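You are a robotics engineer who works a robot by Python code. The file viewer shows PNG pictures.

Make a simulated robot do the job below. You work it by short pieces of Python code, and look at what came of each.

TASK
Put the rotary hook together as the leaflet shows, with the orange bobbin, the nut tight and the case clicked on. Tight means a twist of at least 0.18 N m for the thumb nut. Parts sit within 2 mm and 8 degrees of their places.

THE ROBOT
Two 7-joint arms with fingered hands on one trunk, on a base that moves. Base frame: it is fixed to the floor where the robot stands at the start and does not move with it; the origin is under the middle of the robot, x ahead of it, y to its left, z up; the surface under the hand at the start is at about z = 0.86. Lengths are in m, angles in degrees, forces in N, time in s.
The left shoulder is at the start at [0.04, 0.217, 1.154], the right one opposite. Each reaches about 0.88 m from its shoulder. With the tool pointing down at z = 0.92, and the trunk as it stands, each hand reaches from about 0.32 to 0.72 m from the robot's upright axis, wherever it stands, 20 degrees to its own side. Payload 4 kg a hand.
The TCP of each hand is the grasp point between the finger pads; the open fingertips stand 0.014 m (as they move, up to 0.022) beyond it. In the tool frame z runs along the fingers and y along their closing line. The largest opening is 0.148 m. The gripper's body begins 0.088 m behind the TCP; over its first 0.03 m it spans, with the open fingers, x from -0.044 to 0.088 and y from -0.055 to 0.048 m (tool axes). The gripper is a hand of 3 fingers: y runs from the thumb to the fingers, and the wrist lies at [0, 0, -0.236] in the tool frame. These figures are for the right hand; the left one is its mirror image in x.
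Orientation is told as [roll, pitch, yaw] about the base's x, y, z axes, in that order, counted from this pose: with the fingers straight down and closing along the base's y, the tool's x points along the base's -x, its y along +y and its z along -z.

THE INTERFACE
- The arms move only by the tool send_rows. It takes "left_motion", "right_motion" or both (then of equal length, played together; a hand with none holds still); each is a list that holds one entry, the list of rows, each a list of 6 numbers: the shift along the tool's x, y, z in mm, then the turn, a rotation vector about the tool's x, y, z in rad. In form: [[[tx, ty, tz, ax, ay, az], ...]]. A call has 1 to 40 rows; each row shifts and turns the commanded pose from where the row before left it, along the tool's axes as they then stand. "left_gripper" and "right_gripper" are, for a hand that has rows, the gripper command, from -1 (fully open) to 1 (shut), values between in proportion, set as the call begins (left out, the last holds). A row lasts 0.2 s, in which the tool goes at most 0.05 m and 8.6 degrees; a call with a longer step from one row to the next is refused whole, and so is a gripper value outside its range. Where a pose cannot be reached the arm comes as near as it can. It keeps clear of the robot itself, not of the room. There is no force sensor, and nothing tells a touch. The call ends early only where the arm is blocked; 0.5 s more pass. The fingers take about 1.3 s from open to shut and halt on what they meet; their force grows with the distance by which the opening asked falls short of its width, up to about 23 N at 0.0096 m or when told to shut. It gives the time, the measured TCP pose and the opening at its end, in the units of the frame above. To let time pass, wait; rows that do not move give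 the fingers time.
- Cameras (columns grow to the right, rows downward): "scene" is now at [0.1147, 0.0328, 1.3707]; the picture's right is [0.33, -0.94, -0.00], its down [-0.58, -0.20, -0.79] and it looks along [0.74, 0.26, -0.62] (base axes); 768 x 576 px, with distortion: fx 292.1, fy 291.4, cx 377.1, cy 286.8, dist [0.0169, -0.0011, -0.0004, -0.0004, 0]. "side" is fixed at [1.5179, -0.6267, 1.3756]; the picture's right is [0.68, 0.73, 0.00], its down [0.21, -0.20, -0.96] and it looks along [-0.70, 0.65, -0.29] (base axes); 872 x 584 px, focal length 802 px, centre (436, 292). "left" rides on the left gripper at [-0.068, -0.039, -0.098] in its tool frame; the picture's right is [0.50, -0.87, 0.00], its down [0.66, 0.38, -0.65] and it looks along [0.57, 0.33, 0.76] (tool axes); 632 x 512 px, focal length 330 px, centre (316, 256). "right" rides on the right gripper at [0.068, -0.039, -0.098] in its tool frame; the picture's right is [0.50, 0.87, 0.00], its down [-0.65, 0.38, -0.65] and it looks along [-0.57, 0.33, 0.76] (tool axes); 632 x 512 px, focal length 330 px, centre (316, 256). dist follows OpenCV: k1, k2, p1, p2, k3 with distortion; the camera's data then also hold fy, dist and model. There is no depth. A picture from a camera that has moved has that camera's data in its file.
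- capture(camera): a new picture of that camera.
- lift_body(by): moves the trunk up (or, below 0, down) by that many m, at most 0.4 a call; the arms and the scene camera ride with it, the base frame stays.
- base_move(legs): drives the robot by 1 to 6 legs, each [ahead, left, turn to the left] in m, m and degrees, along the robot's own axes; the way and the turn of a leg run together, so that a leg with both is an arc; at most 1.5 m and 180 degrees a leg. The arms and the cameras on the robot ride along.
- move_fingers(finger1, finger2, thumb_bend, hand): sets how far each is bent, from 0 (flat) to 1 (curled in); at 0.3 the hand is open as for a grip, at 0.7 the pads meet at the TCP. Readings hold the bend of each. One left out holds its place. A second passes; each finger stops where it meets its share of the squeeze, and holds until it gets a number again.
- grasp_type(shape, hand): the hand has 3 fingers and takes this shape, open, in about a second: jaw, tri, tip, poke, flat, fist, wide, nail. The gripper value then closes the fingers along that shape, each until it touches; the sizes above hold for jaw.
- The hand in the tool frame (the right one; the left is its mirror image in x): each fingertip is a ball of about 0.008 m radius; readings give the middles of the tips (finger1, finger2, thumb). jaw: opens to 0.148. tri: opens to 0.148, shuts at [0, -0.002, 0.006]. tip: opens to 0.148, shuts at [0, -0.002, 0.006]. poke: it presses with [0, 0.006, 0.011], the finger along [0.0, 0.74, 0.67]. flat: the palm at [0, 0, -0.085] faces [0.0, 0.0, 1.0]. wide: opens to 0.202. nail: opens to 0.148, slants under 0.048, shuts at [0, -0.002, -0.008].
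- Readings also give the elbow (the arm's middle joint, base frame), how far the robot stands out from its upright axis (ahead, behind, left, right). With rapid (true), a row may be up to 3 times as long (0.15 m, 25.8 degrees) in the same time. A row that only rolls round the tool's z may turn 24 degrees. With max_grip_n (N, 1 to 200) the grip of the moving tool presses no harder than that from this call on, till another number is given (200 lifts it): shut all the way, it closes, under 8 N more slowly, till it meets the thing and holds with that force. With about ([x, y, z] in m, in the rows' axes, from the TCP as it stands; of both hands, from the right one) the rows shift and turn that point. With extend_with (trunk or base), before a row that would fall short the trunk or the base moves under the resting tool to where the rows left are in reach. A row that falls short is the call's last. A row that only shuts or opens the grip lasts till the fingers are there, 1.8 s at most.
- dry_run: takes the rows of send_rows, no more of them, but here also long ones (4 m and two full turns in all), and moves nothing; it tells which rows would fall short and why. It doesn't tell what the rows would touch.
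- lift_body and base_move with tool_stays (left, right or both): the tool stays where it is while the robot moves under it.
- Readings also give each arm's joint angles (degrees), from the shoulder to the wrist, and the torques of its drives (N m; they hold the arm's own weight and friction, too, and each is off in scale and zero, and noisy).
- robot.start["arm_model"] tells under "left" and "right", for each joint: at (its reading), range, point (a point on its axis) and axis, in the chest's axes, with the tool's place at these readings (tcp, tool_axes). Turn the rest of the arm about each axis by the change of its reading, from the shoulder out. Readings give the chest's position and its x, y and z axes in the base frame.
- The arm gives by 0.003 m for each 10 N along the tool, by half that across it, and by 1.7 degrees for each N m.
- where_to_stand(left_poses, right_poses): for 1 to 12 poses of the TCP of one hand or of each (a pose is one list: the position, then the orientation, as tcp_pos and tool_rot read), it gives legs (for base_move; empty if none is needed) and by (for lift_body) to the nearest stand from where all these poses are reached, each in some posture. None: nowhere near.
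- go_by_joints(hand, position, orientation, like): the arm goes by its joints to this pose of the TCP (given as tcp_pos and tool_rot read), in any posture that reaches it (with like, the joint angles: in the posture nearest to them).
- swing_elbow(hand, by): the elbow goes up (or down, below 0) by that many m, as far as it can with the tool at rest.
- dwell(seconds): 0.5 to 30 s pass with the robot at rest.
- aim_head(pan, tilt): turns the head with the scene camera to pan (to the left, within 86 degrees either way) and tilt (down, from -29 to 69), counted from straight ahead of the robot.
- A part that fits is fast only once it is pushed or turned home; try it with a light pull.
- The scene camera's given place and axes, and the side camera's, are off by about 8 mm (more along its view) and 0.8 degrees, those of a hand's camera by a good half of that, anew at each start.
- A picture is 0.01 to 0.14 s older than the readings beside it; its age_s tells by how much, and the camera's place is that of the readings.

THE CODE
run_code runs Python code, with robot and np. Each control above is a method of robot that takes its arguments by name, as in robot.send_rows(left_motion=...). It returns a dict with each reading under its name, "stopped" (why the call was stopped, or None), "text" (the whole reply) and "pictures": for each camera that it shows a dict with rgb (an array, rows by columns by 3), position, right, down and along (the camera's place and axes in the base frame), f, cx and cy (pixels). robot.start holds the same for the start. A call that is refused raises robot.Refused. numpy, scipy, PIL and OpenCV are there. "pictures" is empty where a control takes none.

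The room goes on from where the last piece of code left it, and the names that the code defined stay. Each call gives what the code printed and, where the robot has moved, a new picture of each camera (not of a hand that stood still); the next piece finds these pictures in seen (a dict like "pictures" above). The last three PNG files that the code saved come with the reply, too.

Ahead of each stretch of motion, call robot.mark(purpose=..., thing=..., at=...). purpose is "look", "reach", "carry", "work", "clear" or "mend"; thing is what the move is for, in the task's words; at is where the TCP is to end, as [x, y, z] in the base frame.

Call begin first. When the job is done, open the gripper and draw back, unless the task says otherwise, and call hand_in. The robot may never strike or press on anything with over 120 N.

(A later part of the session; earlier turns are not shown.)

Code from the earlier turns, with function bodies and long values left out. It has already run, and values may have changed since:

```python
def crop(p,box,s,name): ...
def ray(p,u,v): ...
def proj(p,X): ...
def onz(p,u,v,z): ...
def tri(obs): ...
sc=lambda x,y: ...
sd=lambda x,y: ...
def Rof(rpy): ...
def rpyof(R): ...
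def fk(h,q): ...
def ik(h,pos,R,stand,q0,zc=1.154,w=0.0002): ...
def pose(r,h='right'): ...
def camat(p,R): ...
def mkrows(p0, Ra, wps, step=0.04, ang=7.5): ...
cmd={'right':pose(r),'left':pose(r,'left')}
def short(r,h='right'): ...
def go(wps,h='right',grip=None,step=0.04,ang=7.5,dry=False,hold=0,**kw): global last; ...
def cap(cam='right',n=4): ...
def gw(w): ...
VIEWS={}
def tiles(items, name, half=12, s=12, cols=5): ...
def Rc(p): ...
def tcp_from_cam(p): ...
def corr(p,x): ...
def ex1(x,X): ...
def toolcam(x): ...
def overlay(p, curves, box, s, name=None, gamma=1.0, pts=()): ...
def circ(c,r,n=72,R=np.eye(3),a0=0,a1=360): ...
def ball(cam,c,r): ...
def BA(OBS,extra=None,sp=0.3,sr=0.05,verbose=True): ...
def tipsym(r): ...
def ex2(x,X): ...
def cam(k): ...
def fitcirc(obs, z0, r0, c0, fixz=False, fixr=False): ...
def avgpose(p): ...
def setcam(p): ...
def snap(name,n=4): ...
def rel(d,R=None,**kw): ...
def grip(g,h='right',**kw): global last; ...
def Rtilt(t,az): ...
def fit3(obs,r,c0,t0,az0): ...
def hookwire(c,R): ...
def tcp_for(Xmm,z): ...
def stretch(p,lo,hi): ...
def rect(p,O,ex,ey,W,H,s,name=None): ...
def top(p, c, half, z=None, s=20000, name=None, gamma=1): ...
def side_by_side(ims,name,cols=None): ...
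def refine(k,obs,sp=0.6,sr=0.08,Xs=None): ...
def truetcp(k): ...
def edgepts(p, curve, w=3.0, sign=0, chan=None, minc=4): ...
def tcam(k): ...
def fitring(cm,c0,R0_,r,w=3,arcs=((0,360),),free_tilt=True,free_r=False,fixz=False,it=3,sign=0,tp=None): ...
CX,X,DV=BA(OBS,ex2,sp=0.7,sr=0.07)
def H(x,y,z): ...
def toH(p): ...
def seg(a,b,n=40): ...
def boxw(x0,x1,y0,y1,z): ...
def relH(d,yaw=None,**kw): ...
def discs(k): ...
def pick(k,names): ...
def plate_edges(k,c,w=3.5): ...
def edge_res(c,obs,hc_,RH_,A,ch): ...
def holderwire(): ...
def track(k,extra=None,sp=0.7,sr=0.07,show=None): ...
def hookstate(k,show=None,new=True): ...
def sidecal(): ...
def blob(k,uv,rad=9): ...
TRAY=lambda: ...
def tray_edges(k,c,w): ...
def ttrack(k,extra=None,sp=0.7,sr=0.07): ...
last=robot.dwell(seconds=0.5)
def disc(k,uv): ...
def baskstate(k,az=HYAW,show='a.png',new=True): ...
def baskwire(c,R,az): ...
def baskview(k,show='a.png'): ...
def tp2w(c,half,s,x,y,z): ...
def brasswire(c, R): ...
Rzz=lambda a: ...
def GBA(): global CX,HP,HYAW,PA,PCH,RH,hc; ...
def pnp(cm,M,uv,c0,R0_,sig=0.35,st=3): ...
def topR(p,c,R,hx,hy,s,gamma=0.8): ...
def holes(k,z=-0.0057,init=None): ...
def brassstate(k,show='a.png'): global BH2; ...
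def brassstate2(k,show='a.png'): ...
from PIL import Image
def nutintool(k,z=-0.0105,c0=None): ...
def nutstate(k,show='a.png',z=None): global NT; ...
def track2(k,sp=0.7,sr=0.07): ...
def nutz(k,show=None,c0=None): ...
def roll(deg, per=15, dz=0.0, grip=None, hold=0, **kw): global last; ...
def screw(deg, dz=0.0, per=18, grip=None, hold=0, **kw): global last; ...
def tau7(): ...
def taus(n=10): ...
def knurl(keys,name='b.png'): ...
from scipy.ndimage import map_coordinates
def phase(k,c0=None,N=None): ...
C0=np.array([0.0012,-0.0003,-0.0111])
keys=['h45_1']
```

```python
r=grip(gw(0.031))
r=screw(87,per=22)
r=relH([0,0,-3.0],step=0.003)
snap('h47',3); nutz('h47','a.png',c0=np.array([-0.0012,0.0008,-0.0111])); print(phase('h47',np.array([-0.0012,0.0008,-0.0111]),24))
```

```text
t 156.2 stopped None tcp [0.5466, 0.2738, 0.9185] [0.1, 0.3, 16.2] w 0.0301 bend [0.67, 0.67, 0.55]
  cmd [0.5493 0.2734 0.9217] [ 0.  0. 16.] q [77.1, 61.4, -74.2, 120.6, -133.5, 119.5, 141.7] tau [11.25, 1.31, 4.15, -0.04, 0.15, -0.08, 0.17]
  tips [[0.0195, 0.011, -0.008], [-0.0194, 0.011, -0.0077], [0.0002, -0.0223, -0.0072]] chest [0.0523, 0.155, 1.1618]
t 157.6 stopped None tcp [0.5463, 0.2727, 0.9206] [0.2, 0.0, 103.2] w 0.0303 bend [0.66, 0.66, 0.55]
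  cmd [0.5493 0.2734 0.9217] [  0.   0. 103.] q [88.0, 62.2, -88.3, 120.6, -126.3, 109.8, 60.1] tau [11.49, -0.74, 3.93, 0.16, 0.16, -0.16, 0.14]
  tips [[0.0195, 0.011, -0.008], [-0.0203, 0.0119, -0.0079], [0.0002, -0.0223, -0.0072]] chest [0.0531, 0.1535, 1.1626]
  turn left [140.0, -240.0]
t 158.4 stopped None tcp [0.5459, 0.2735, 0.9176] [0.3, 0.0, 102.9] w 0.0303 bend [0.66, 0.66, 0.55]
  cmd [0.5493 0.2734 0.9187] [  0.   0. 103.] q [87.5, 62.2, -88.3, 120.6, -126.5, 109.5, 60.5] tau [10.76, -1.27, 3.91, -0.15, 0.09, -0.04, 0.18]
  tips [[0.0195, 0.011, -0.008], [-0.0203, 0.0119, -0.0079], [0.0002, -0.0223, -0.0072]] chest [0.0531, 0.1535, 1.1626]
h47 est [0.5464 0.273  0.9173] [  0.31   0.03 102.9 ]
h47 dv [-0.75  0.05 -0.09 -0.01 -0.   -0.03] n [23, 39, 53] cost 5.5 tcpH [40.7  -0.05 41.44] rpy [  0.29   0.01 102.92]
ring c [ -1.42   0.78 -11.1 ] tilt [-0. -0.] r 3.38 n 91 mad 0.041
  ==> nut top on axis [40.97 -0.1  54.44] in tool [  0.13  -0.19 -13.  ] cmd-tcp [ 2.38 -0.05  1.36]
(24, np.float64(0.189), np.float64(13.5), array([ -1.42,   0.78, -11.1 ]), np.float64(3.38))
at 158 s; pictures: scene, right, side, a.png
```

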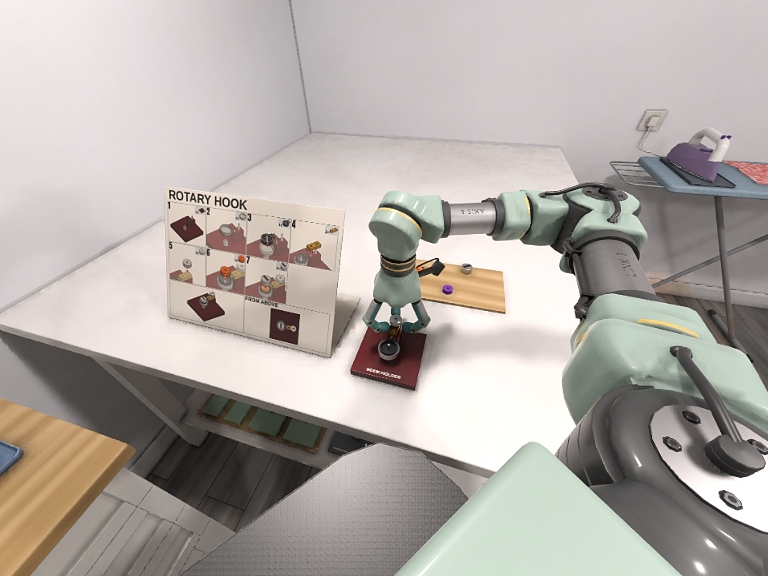

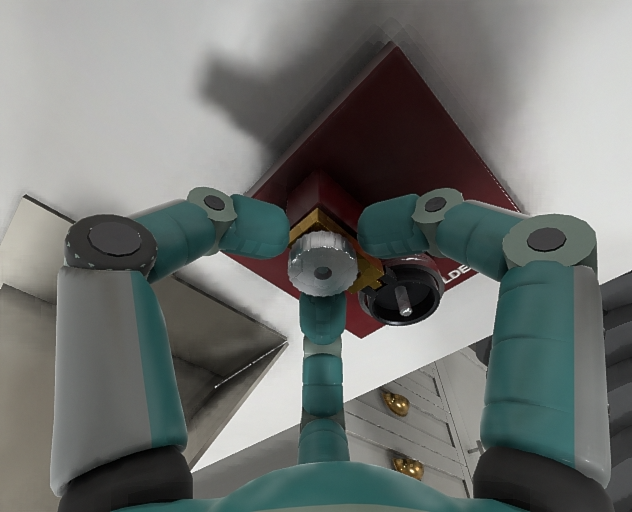

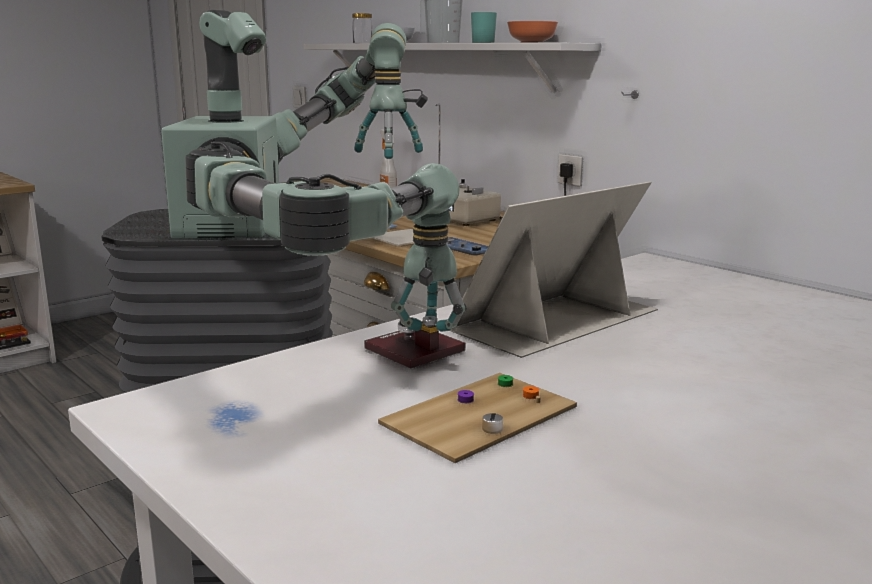

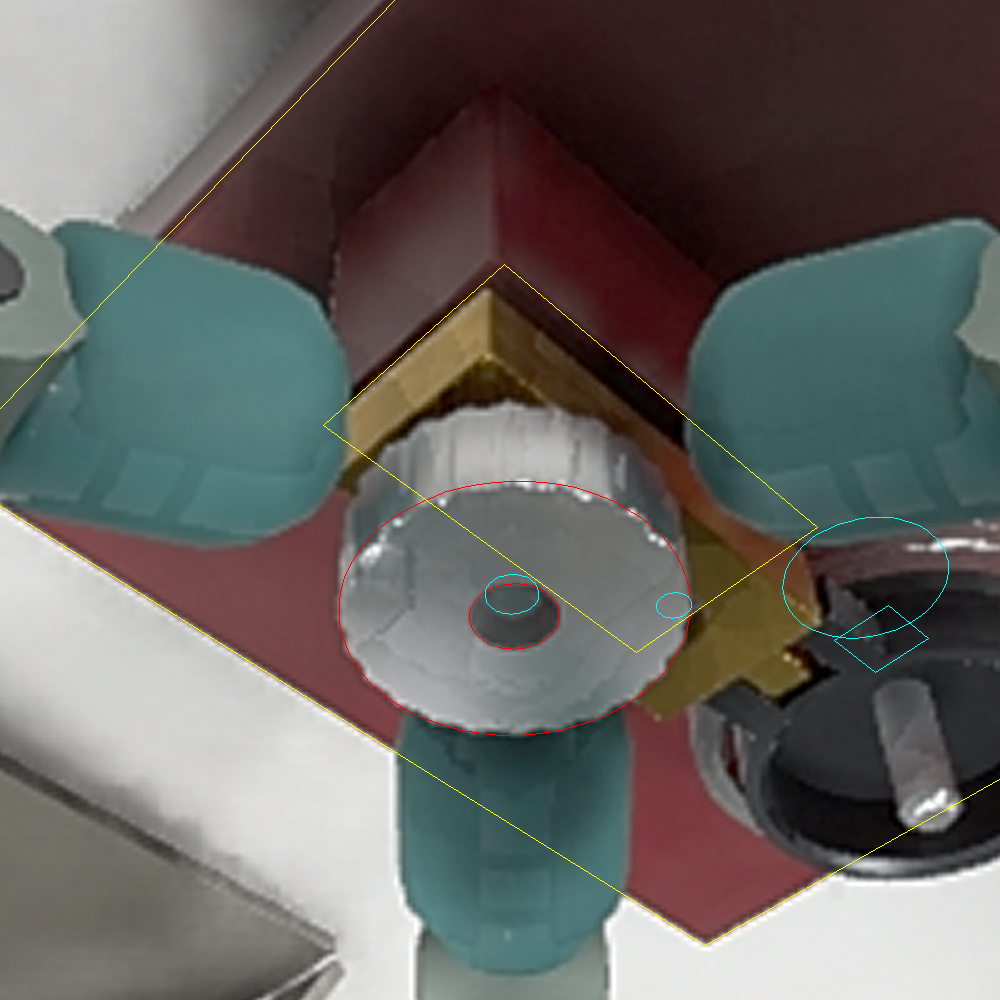

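```python
C1=np.array([-0.0012,0.0008,-0.0111])
r=grip(gw(0.014),max_grip_n=15)
snap('h48',3); print(phase('h48',C1,24))
r=screw(-11,per=4)
snap('h49',3); nutz('h49','a.png',c0=C1); print(phase('h49',C1,24))
knurl(['h47','h48','h49'])
```

```text
t 159.6 stopped None tcp [0.5463, 0.2741, 0.9162] [0.3, -0.1, 102.7] w 0.0228 bend [0.7, 0.7, 0.57]
  cmd [0.5493 0.2734 0.9187] [  0.   0. 103.] q [87.3, 62.2, -88.3, 120.6, -126.5, 109.3, 60.7] tau [10.94, 0.18, 4.04, 0.3, 0.38, 0.15, 0.11]
  tips [[0.0155, 0.01, -0.0081], [-0.0171, 0.0068, -0.0091], [-0.0006, -0.0183, -0.0089]] chest [0.0534, 0.1539, 1.1625]
h48 est [0.547  0.2742 0.9163] [  0.32  -0.08 102.71]
(24, np.float64(0.186), np.float64(12.94), array([ -1.25,   1.56, -11.1 ]), np.float64(3.4))
t 160.7 stopped None tcp [0.5466, 0.274, 0.9162] [-0.1, 0.1, 92.2] w 0.0218 bend [0.7, 0.7, 0.58]
  cmd [0.5493 0.2734 0.9187] [ 0.  0. 92.] q [86.1, 62.1, -86.7, 120.8, -127.8, 110.6, 71.0] tau [11.01, 0.63, 4.63, 0.35, 0.14, 0.39, 0.1]
  tips [[0.0173, 0.008, -0.0089], [-0.0146, 0.0096, -0.009], [-0.0006, -0.0183, -0.0089]] chest [0.0534, 0.1553, 1.1633]
  turn left [130.0, -250.0]
h49 est [0.5472 0.274  0.9164] [-0.11  0.07 92.14]
h49 dv [-0.24  0.08  0.04 -0.02 -0.01 -0.02] n [14, 47] cost 0.9 tcpH [41.1   0.75 40.49] rpy [-0.11  0.05 92.15]
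   +cup 14 dv [-0.25  0.17  0.06 -0.   -0.01 -0.02] cost 1.7 tcpH [41.07  0.8  40.51] [-0.12  0.06 92.15]
ring c [ -1.27   1.66 -11.1 ] tilt [ 0. -0.] r 3.4 n 91 mad 0.048
  ==> nut top on axis [40.86 -0.15 54.36] in tool [  0.96   0.24 -13.85] cmd-tcp [ 2.   -0.9   2.29]
(24, np.float64(0.192), np.float64(2.8), array([ -1.27,   1.66, -11.1 ]), np.float64(3.4))
at 161 s; pictures: scene, right, side, a.png, b.png
```

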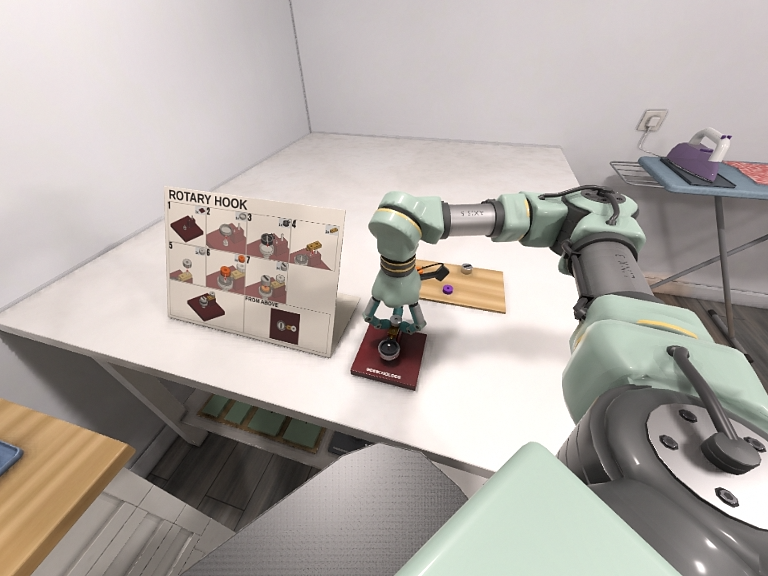

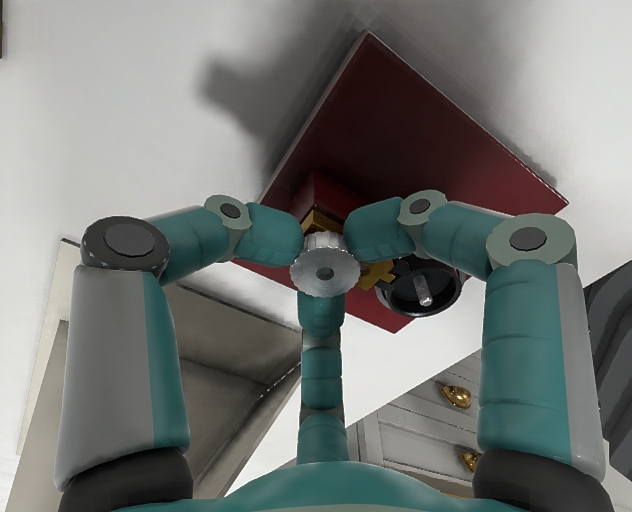

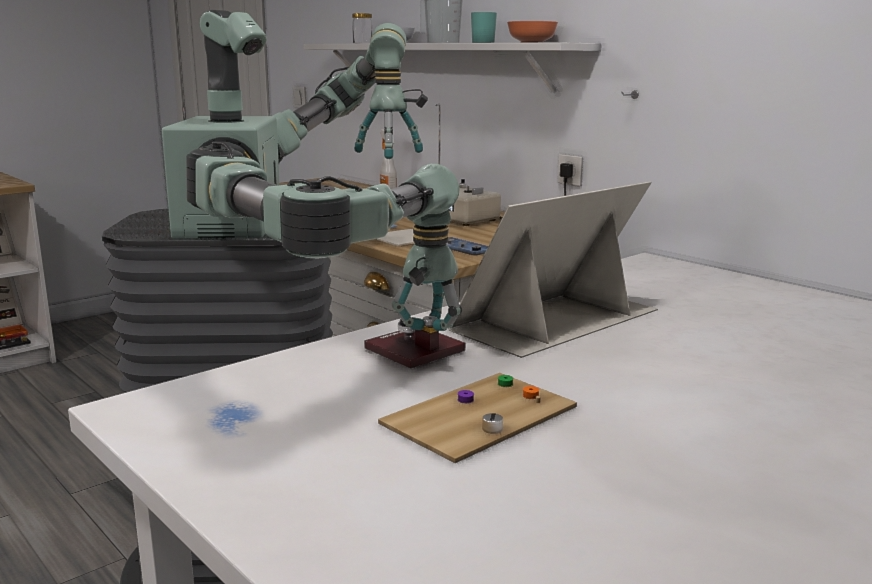

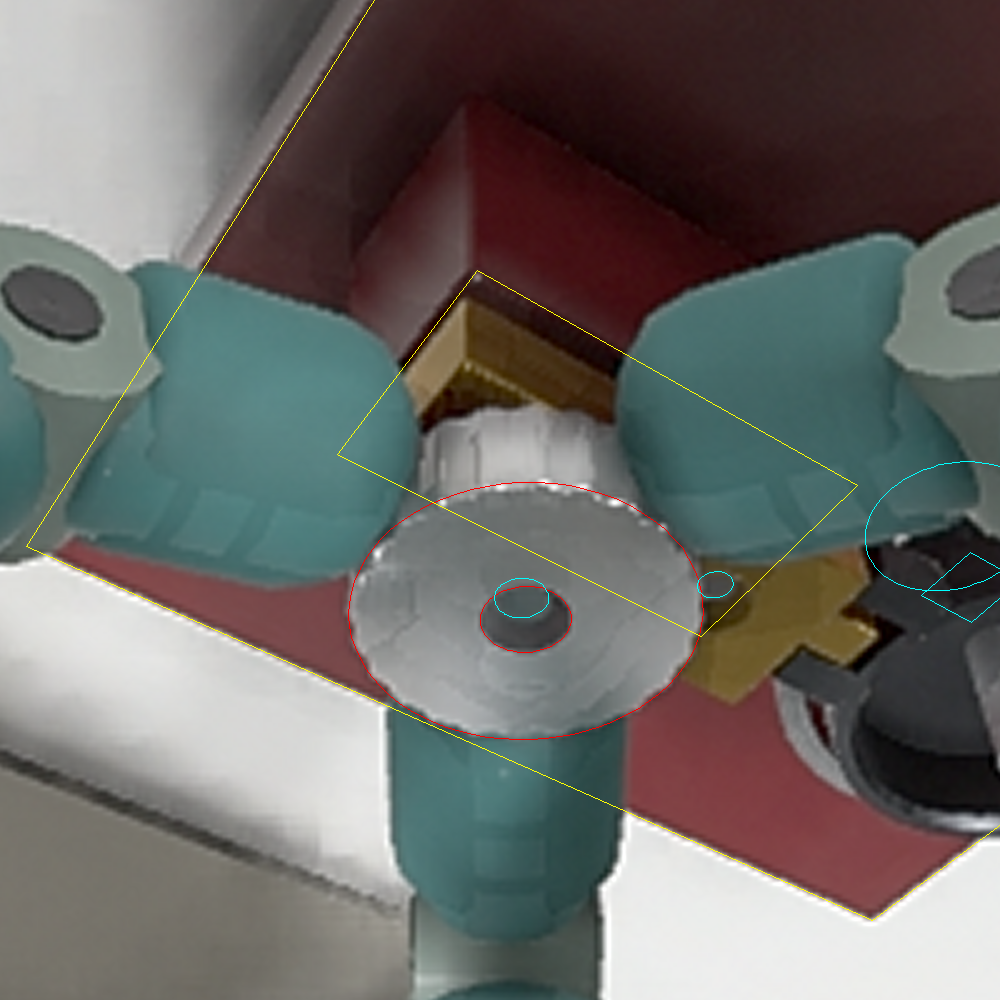

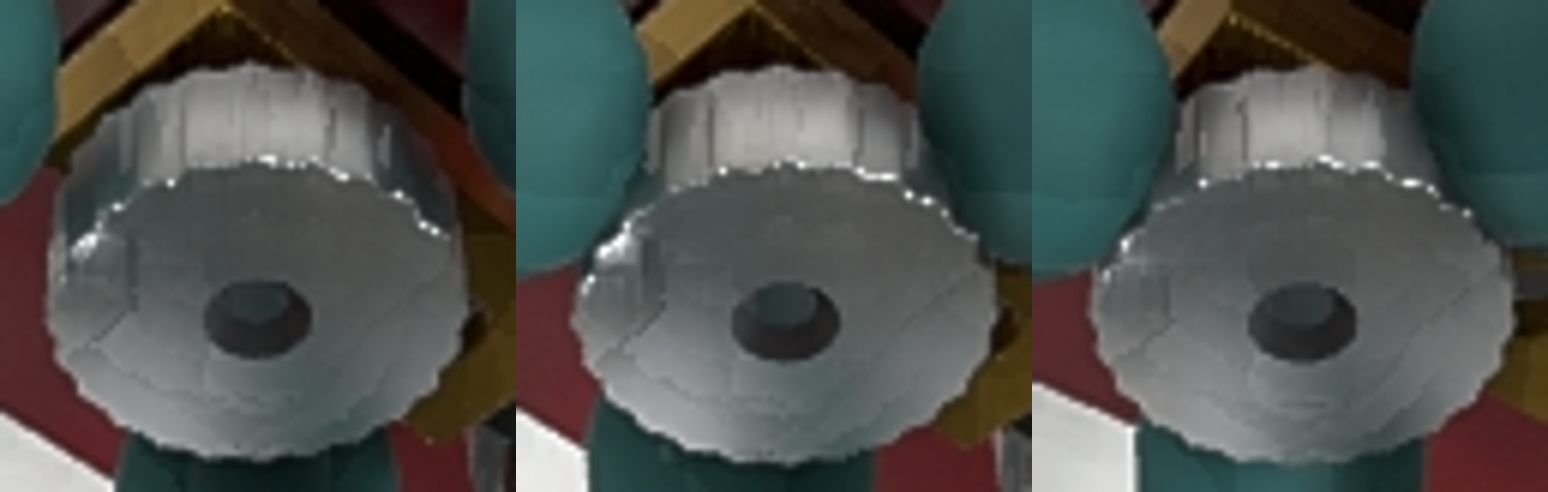

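```python
r=screw(-11,per=4)
snap('h50',3); nutz('h50','a.png',c0=C1); print(phase('h50',C1,24))
knurl(['h48','h49','h50'])
```

```text
t 161.8 stopped None tcp [0.5482, 0.2747, 0.9167] [-0.1, 0.0, 81.3] w 0.0221 bend [0.71, 0.71, 0.58]
  cmd [0.5493 0.2734 0.9187] [ 0.  0. 81.] q [84.7, 62.1, -84.9, 120.7, -128.6, 111.7, 81.2] tau [11.45, -0.3, 4.37, 0.19, 0.47, 0.29, 0.17]
  tips [[0.0179, 0.006, -0.0084], [-0.014, 0.0112, -0.0093], [-0.0001, -0.0163, -0.0102]] chest [0.0536, 0.1551, 1.1634]
  turn left [120.0, -260.0]
h50 est [0.5485 0.2744 0.9164] [-0.08 -0.   81.21]
h50 dv [ 0.73 -0.27 -0.12 -0.    0.03 -0.01] n [25, 47] cost 1.2 tcpH [41.67  0.39 40.36] rpy [-0.07  0.   81.24]
   +cup 13 dv [ 0.6  -0.4  -0.34 -0.01  0.04  0.  ] cost 17.3 tcpH [41.86  0.22 40.46] [-0.05  0.   81.23]
ring c [ -1.66   2.14 -11.1 ] tilt [ 0. -0.] r 3.41 n 91 mad 0.051000000000000004
  ==> nut top on axis [40.97 -0.04 54.06] in tool [  0.38   0.83 -13.61] cmd-tcp [ 1.22 -0.32  2.34]
(24, np.float64(0.169), np.float64(6.53), array([ -1.66,   2.14, -11.1 ]), np.float64(3.41))
at 162 s; pictures: scene, right, side, a.png, b.png
```

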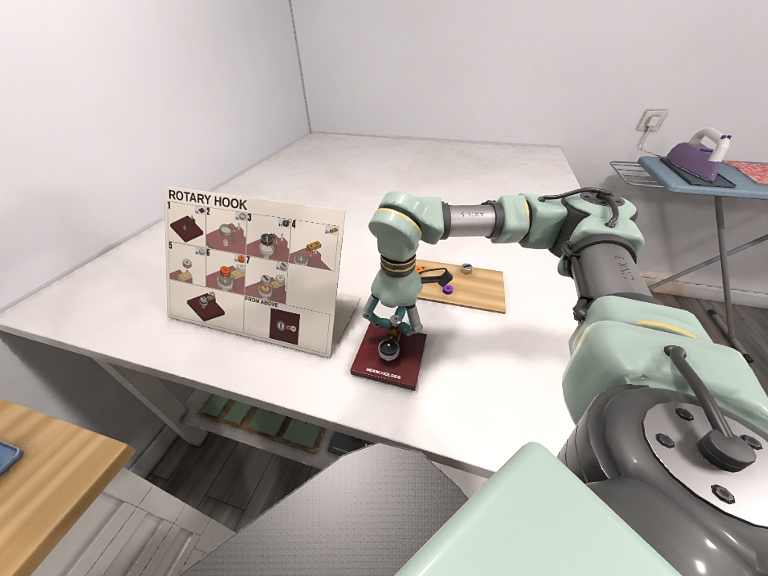

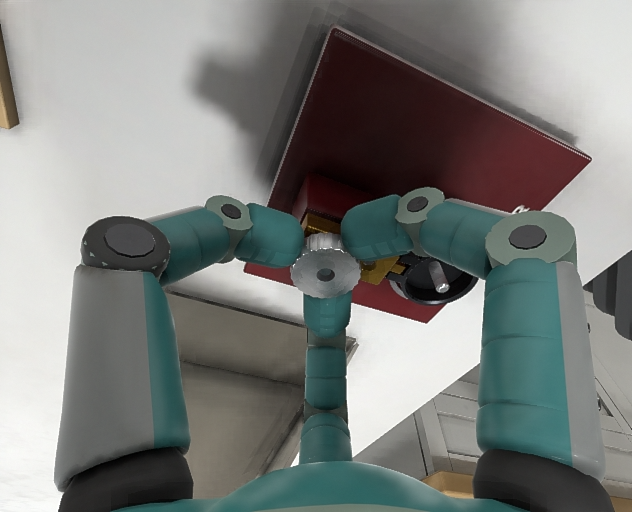

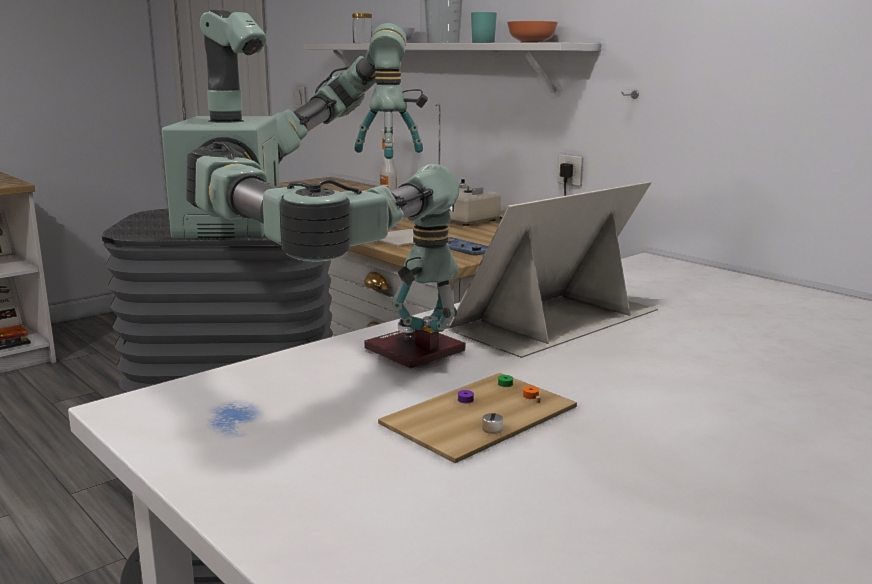

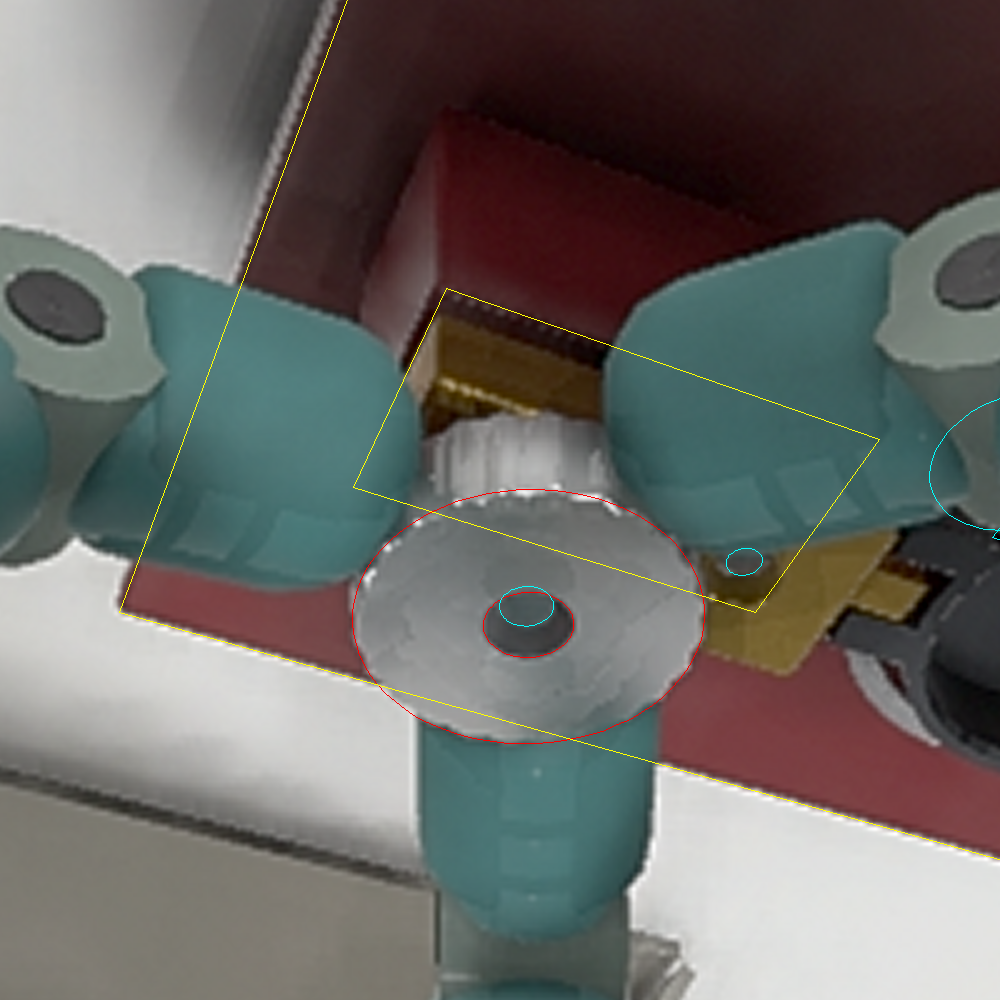

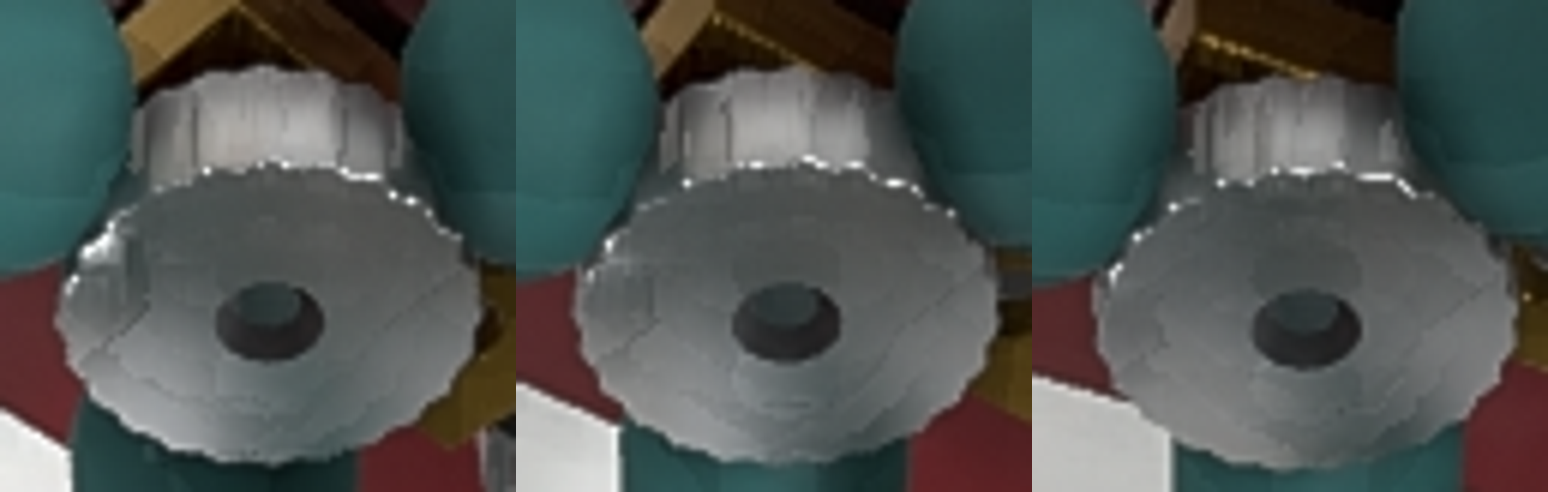

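```python
import io,contextlib
def depth(k,c0):
    tc=tcam(k)
    with contextlib.redirect_stdout(io.StringIO()):
        c,_,rr,pts=fitring(tc,c0,np.eye(3),0.0033,w=3,free_tilt=False,free_r=True,fixz=True)
    # rescale along the ray so that the hole radius is 3.3 mm is too noisy: keep z
    g=VIEWS[k]['rgb'].astype(float)
    az=np.array([-0.868,0.497,0]); lat=np.array([0.497,0.868,0])
    s=np.arange(-5,5.01,0.05)/1000; prof=0
    for l in np.linspace(-0.0008,0.0008,5):
        uv=proj(tc,c+np.outer(s,az)+l*lat)
        prof=prof+np.stack([map_coordinates(g[:,:,j],[uv[:,1]-0.5,uv[:,0]-0.5],order=3) for j in range(3)],1)/5
    return s*1000,prof
import matplotlib
matplotlib.use('Agg')
import matplotlib.pyplot as plt
```

```text
Traceback (most recent call last):
  File "code109", line 14, in <module>
    import matplotlib
ModuleNotFoundError: No module named 'matplotlib'
at 162 s; pictures: none, as the robot has not moved
```

```python
from PIL import ImageDraw
keys=['h37','h38','h39','h40','h41','h42','h43','h44','h45_0','h45_1','h46_0','h46_1','h47','h48','h49','h50']
tot=dict(zip(keys,[580,725,800,870,905,905,905,1020,1080,1140,1177,1214,1214,1214,1214,1214]))
W=Image.new('RGB',(4*280,4*280))
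for i,k in enumerate(keys):
    c0=C1 if k in('h47','h48','h49','h50') else (C0 if k in('h45_1','h46_0','h46_1','h45_0') else np.array([0.0003,0.0,-0.0111]))
    tc=tcam(k)
    with contextlib.redirect_stdout(io.StringIO()):
        c,_,rr,pts=fitring(tc,c0,np.eye(3),0.0033,w=3,free_tilt=False,free_r=True,fixz=True)
    g=VIEWS[k]['rgb'].astype(float); az=np.array([-0.868,0.497,0]); lat=np.array([0.497,0.868,0])
    s=np.linspace(-4.2,4.2,280)/1000; A,B=np.meshgrid(s,s,indexing='ij')
    uv=proj(tc,c+A.reshape(-1,1)*az+B.reshape(-1,1)*lat)
    im=np.stack([map_coordinates(g[:,:,j],[uv[:,1]-0.5,uv[:,0]-0.5],order=3) for j in range(3)],1).reshape(280,280,3)
    lo,hi=np.percentile(im,1),np.percentile(im,90); I=Image.fromarray(np.clip((im-lo)/(hi-lo)*255,0,255).astype(np.uint8))
    prof=im[:,125:155].mean(1); gr=np.linalg.norm(np.gradient(prof,axis=0),axis=1); m=(s>-0.0015)&(s<0.002)
    j=np.argmax(gr*m); w=np.maximum(gr*m-0.6*gr[j],0)*(abs(s-s[j])<0.0008); e=(w*s).sum()/w.sum()*1000
    ray_=c-tc['position']; tn=np.hypot(*ray_[:2])/ray_[2]
    print(k,tot[k],'edge %.2f'%e,'depth %.2f'%((1.9-e)/tn),'sum %.2f'%((1.9-e)/tn+tot[k]/360))
    d=ImageDraw.Draw(I); d.text((4,4),k,fill='yellow'); y=(e+4.2)/8.4*280; d.line([(110,y),(170,y)],fill='red')
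    W.paste(I,(280*(i%4),280*(i//4)))
W.save('a.png')
```

```text
h37 580 edge -1.29 depth 3.36 sum 4.98
h38 725 edge -0.85 depth 2.92 sum 4.93
h39 800 edge 1.84 depth 0.06 sum 2.29
h40 870 edge -0.38 depth 2.45 sum 4.86
h41 905 edge 1.87 depth 0.03 sum 2.54
h42 905 edge 1.85 depth 0.06 sum 2.57
h43 905 edge -0.32 depth 2.35 sum 4.87
h44 1020 edge 1.88 depth 0.02 sum 2.86
h45_0 1080 edge 0.15 depth 1.88 sum 4.88
h45_1 1140 edge 0.19 depth 1.86 sum 5.02
h46_0 1177 edge 0.28 depth 1.76 sum 5.03
h46_1 1214 edge 0.23 depth 1.79 sum 5.16
h47 1214 edge 0.28 depth 1.69 sum 5.06
h48 1214 edge 0.13 depth 1.84 sum 5.21
h49 1214 edge 0.16 depth 1.81 sum 5.19
h50 1214 edge 0.26 depth 1.69 sum 5.06
at 162 s; pictures: a.png
```

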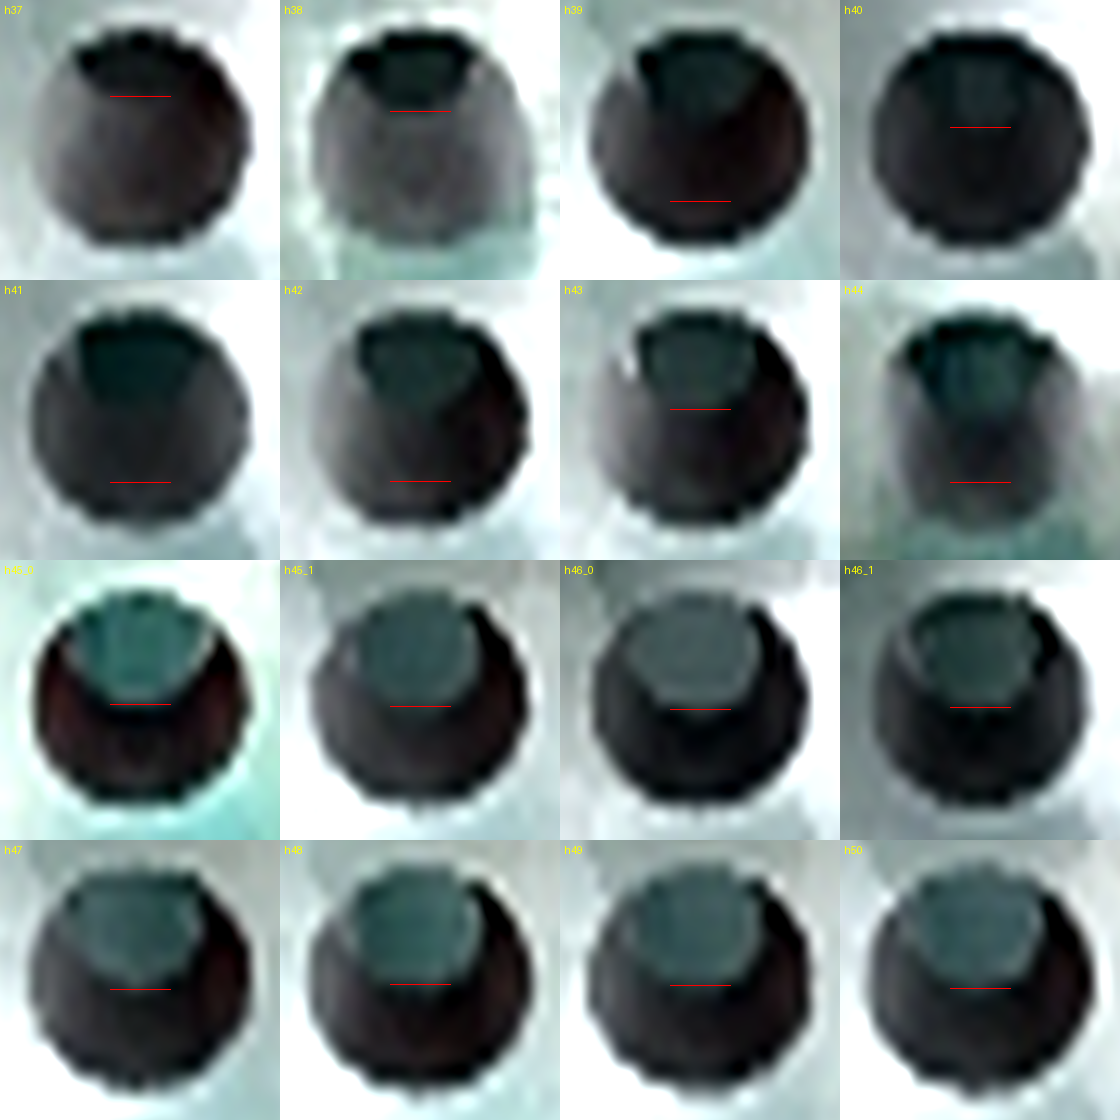

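```python
def rep(k,c0=C1):
    snap(k,3)
    with contextlib.redirect_stdout(io.StringIO()):
        x=nutz(k,'a.png',c0=c0)
    t,R=truetcp(k); lag=(rpyof(R)[2]-rpyof(cmd['right'][1])[2]+180)%360-180
    ph=phase(k,c0,24); psi=rpyof(R)[2]
    nt=R.T@(H(*x)-t)*1000; tp=np.array(last['right_fingertips'])*1000-nt
    print(k,'lag %.2f'%lag,'tau7',tau7(),'phase',ph[1:3],'world phase %.1f'%((ph[2]-psi)%15),'nut z %.2f'%x[2],'in tool',nt.round(2),'cmd-tcp',(toH(cmd['right'][0])-toH(t)).round(2),'dv',DV[k].round(2))
    print('   tips az',np.degrees(np.arctan2(tp[:,1],tp[:,0])).round(1),'r',np.hypot(tp[:,0],tp[:,1]).round(1),'z',tp[:,2].round(1))
for k,c0 in [('h43',C0*[0,0,1]),('h44',C0),('h45_0',C0),('h45_1',C0),('h46_0',C0),('h46_1',C0),('h47',C1),('h48',C1),('h49',C1),('h50',C1)]:
    psi=rpyof(VIEWS[k]['est'][1])[2]; ph=phase(k,c0,24); print(k,round(psi,1),ph[1:3],'world %.1f'%((ph[2]-psi)%15))
r=screw(-11,per=4)
rep('h51',np.array([-0.0016,0.002,-0.0111]))
```

```text
h43 -34.8 (np.float64(0.132), np.float64(6.05)) world 10.8
h44 -149.9 (np.float64(0.174), np.float64(7.72)) world 7.6
h45_0 150.0 (np.float64(0.138), np.float64(6.98)) world 6.9
h45_1 90.0 (np.float64(0.081), np.float64(4.33)) world 4.3
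h46_0 53.4 (np.float64(0.107), np.float64(3.77)) world 10.4
h46_1 16.5 (np.float64(0.135), np.float64(3.32)) world 1.8
h47 102.9 (np.float64(0.189), np.float64(13.5)) world 0.6
h48 102.7 (np.float64(0.186), np.float64(12.94)) world 0.2
h49 92.1 (np.float64(0.192), np.float64(2.8)) world 0.7
h50 81.2 (np.float64(0.169), np.float64(6.53)) world 0.3
t 163.1 stopped None tcp [0.5466, 0.2719, 0.9163] [0.1, 0.2, 70.5] w 0.022 bend [0.71, 0.7, 0.57]
  cmd [0.5493 0.2734 0.9187] [ 0. -0. 70.] q [83.3, 62.0, -83.2, 120.7, -129.4, 113.0, 91.1] tau [11.95, -1.33, 5.12, -0.79, 0.1, -0.46, 0.36]
  tips [[0.0167, 0.005, -0.0101], [-0.0141, 0.0118, -0.0091], [-0.0001, -0.0179, -0.0094]] chest [0.0528, 0.1533, 1.1631]
  turn left [110.0, -270.0]
h51 est [0.547  0.272  0.9164] [ 0.03  0.22 70.51]
h51 lag 0.54 tau7 0.36 phase (np.float64(0.143), np.float64(11.24)) world phase 0.7 nut z 54.16 in tool [ -0.82   0.7  -13.98] cmd-tcp [1.79 0.98 2.62] dv [-0.54 -0.01  0.47 -0.03 -0.01 -0.03]
   tips az [ 13.8 140.1 -87.8] r [18.  17.3 18.6] z [3.9 4.9 4.6]
at 163 s; pictures: scene, right, side, a.png
```

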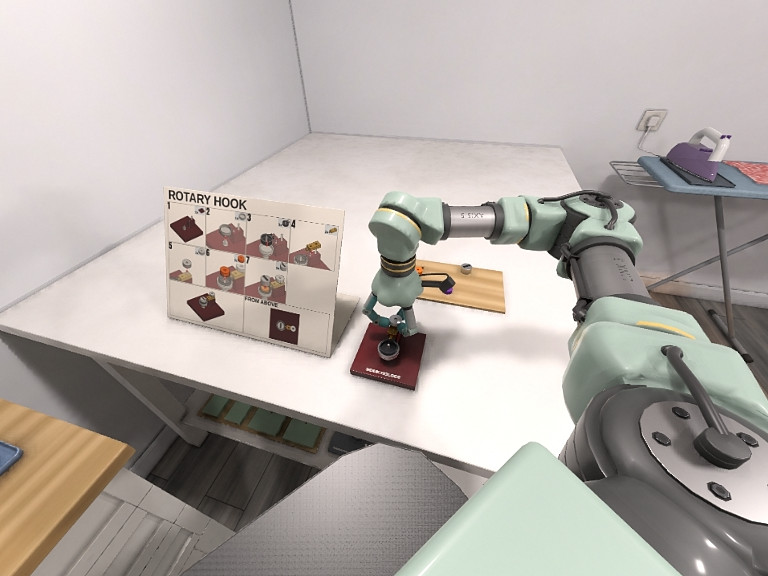

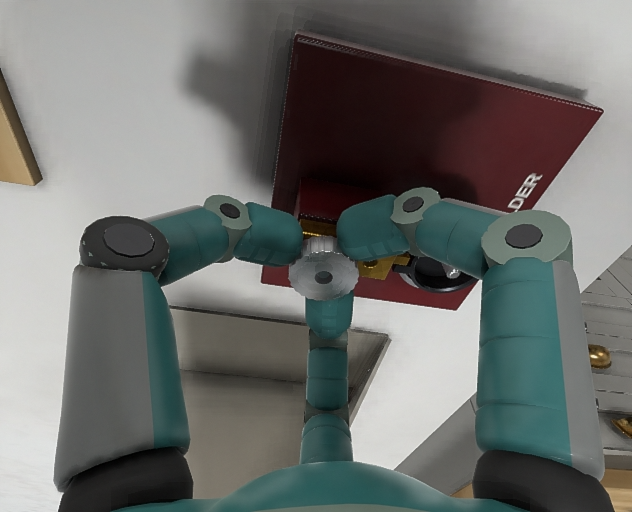

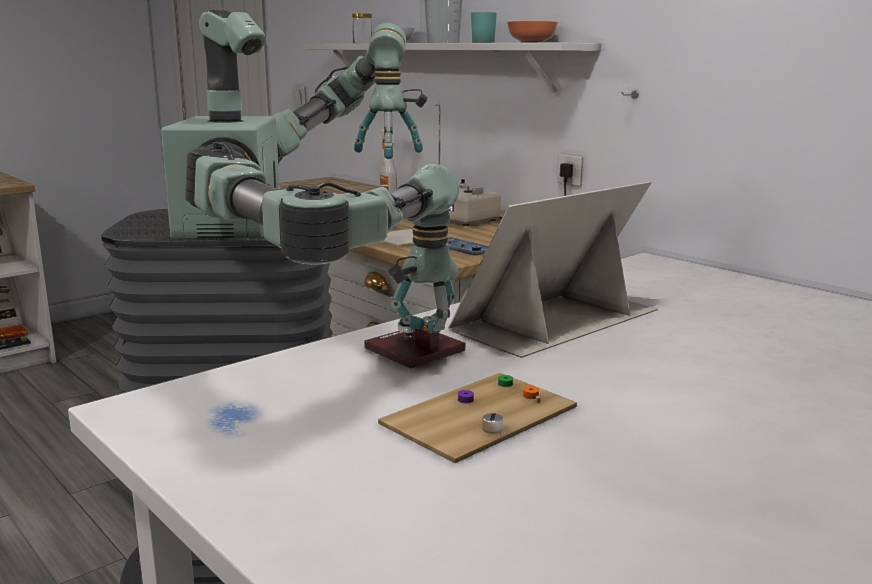

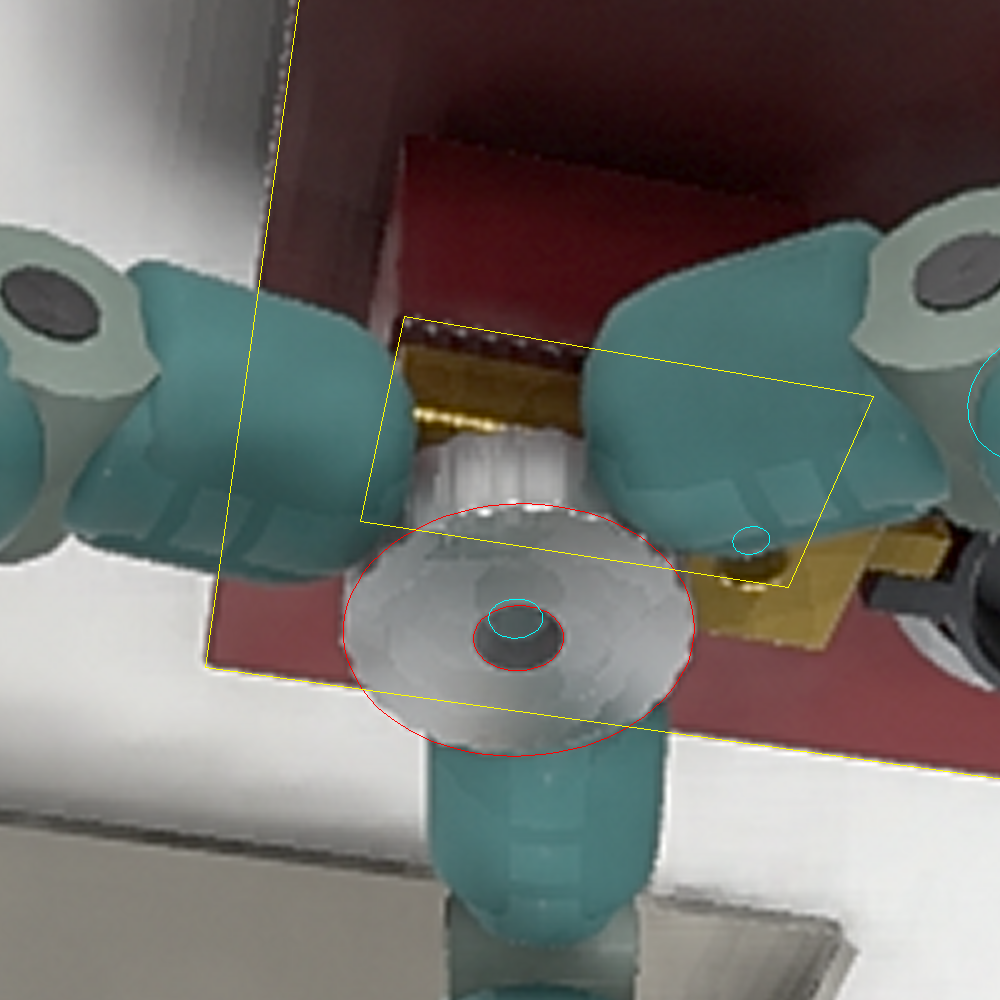

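```python
r=screw(-6,per=3)
rep('h52',np.array([-0.0026,0.002,-0.0111]))
```

```text
t 164.1 stopped None tcp [0.547, 0.2704, 0.9164] [0.0, 0.5, 64.5] w 0.0213 bend [0.71, 0.7, 0.58]
  cmd [0.5493 0.2734 0.9187] [ 0.  0. 64.] q [82.7, 61.9, -82.3, 120.6, -129.8, 114.0, 96.5] tau [11.7, -2.15, 5.4, -0.07, 0.26, -0.67, 0.46]
  tips [[0.0154, 0.0058, -0.0083], [-0.0191, 0.0061, -0.0093], [0.0003, -0.0163, -0.0094]] chest [0.0532, 0.1529, 1.1631]
  turn left [100.0, -280.0]
h52 est [0.5482 0.2709 0.9163] [-0.03  0.5  64.46]
h52 lag 0.50 tau7 0.46 phase (np.float64(0.185), np.float64(5.64)) world phase 1.1 nut z 54.04 in tool [ -1.66   1.58 -13.81] cmd-tcp [1.41 2.19 2.55] dv [ 0.27  0.18  0.32 -0.01  0.02 -0.03]
   tips az [ 13.9 165.5 -83.7] r [17.6 18.  18. ] z [5.5 4.5 4.4]
at 164 s; pictures: scene, right, side, a.png
```

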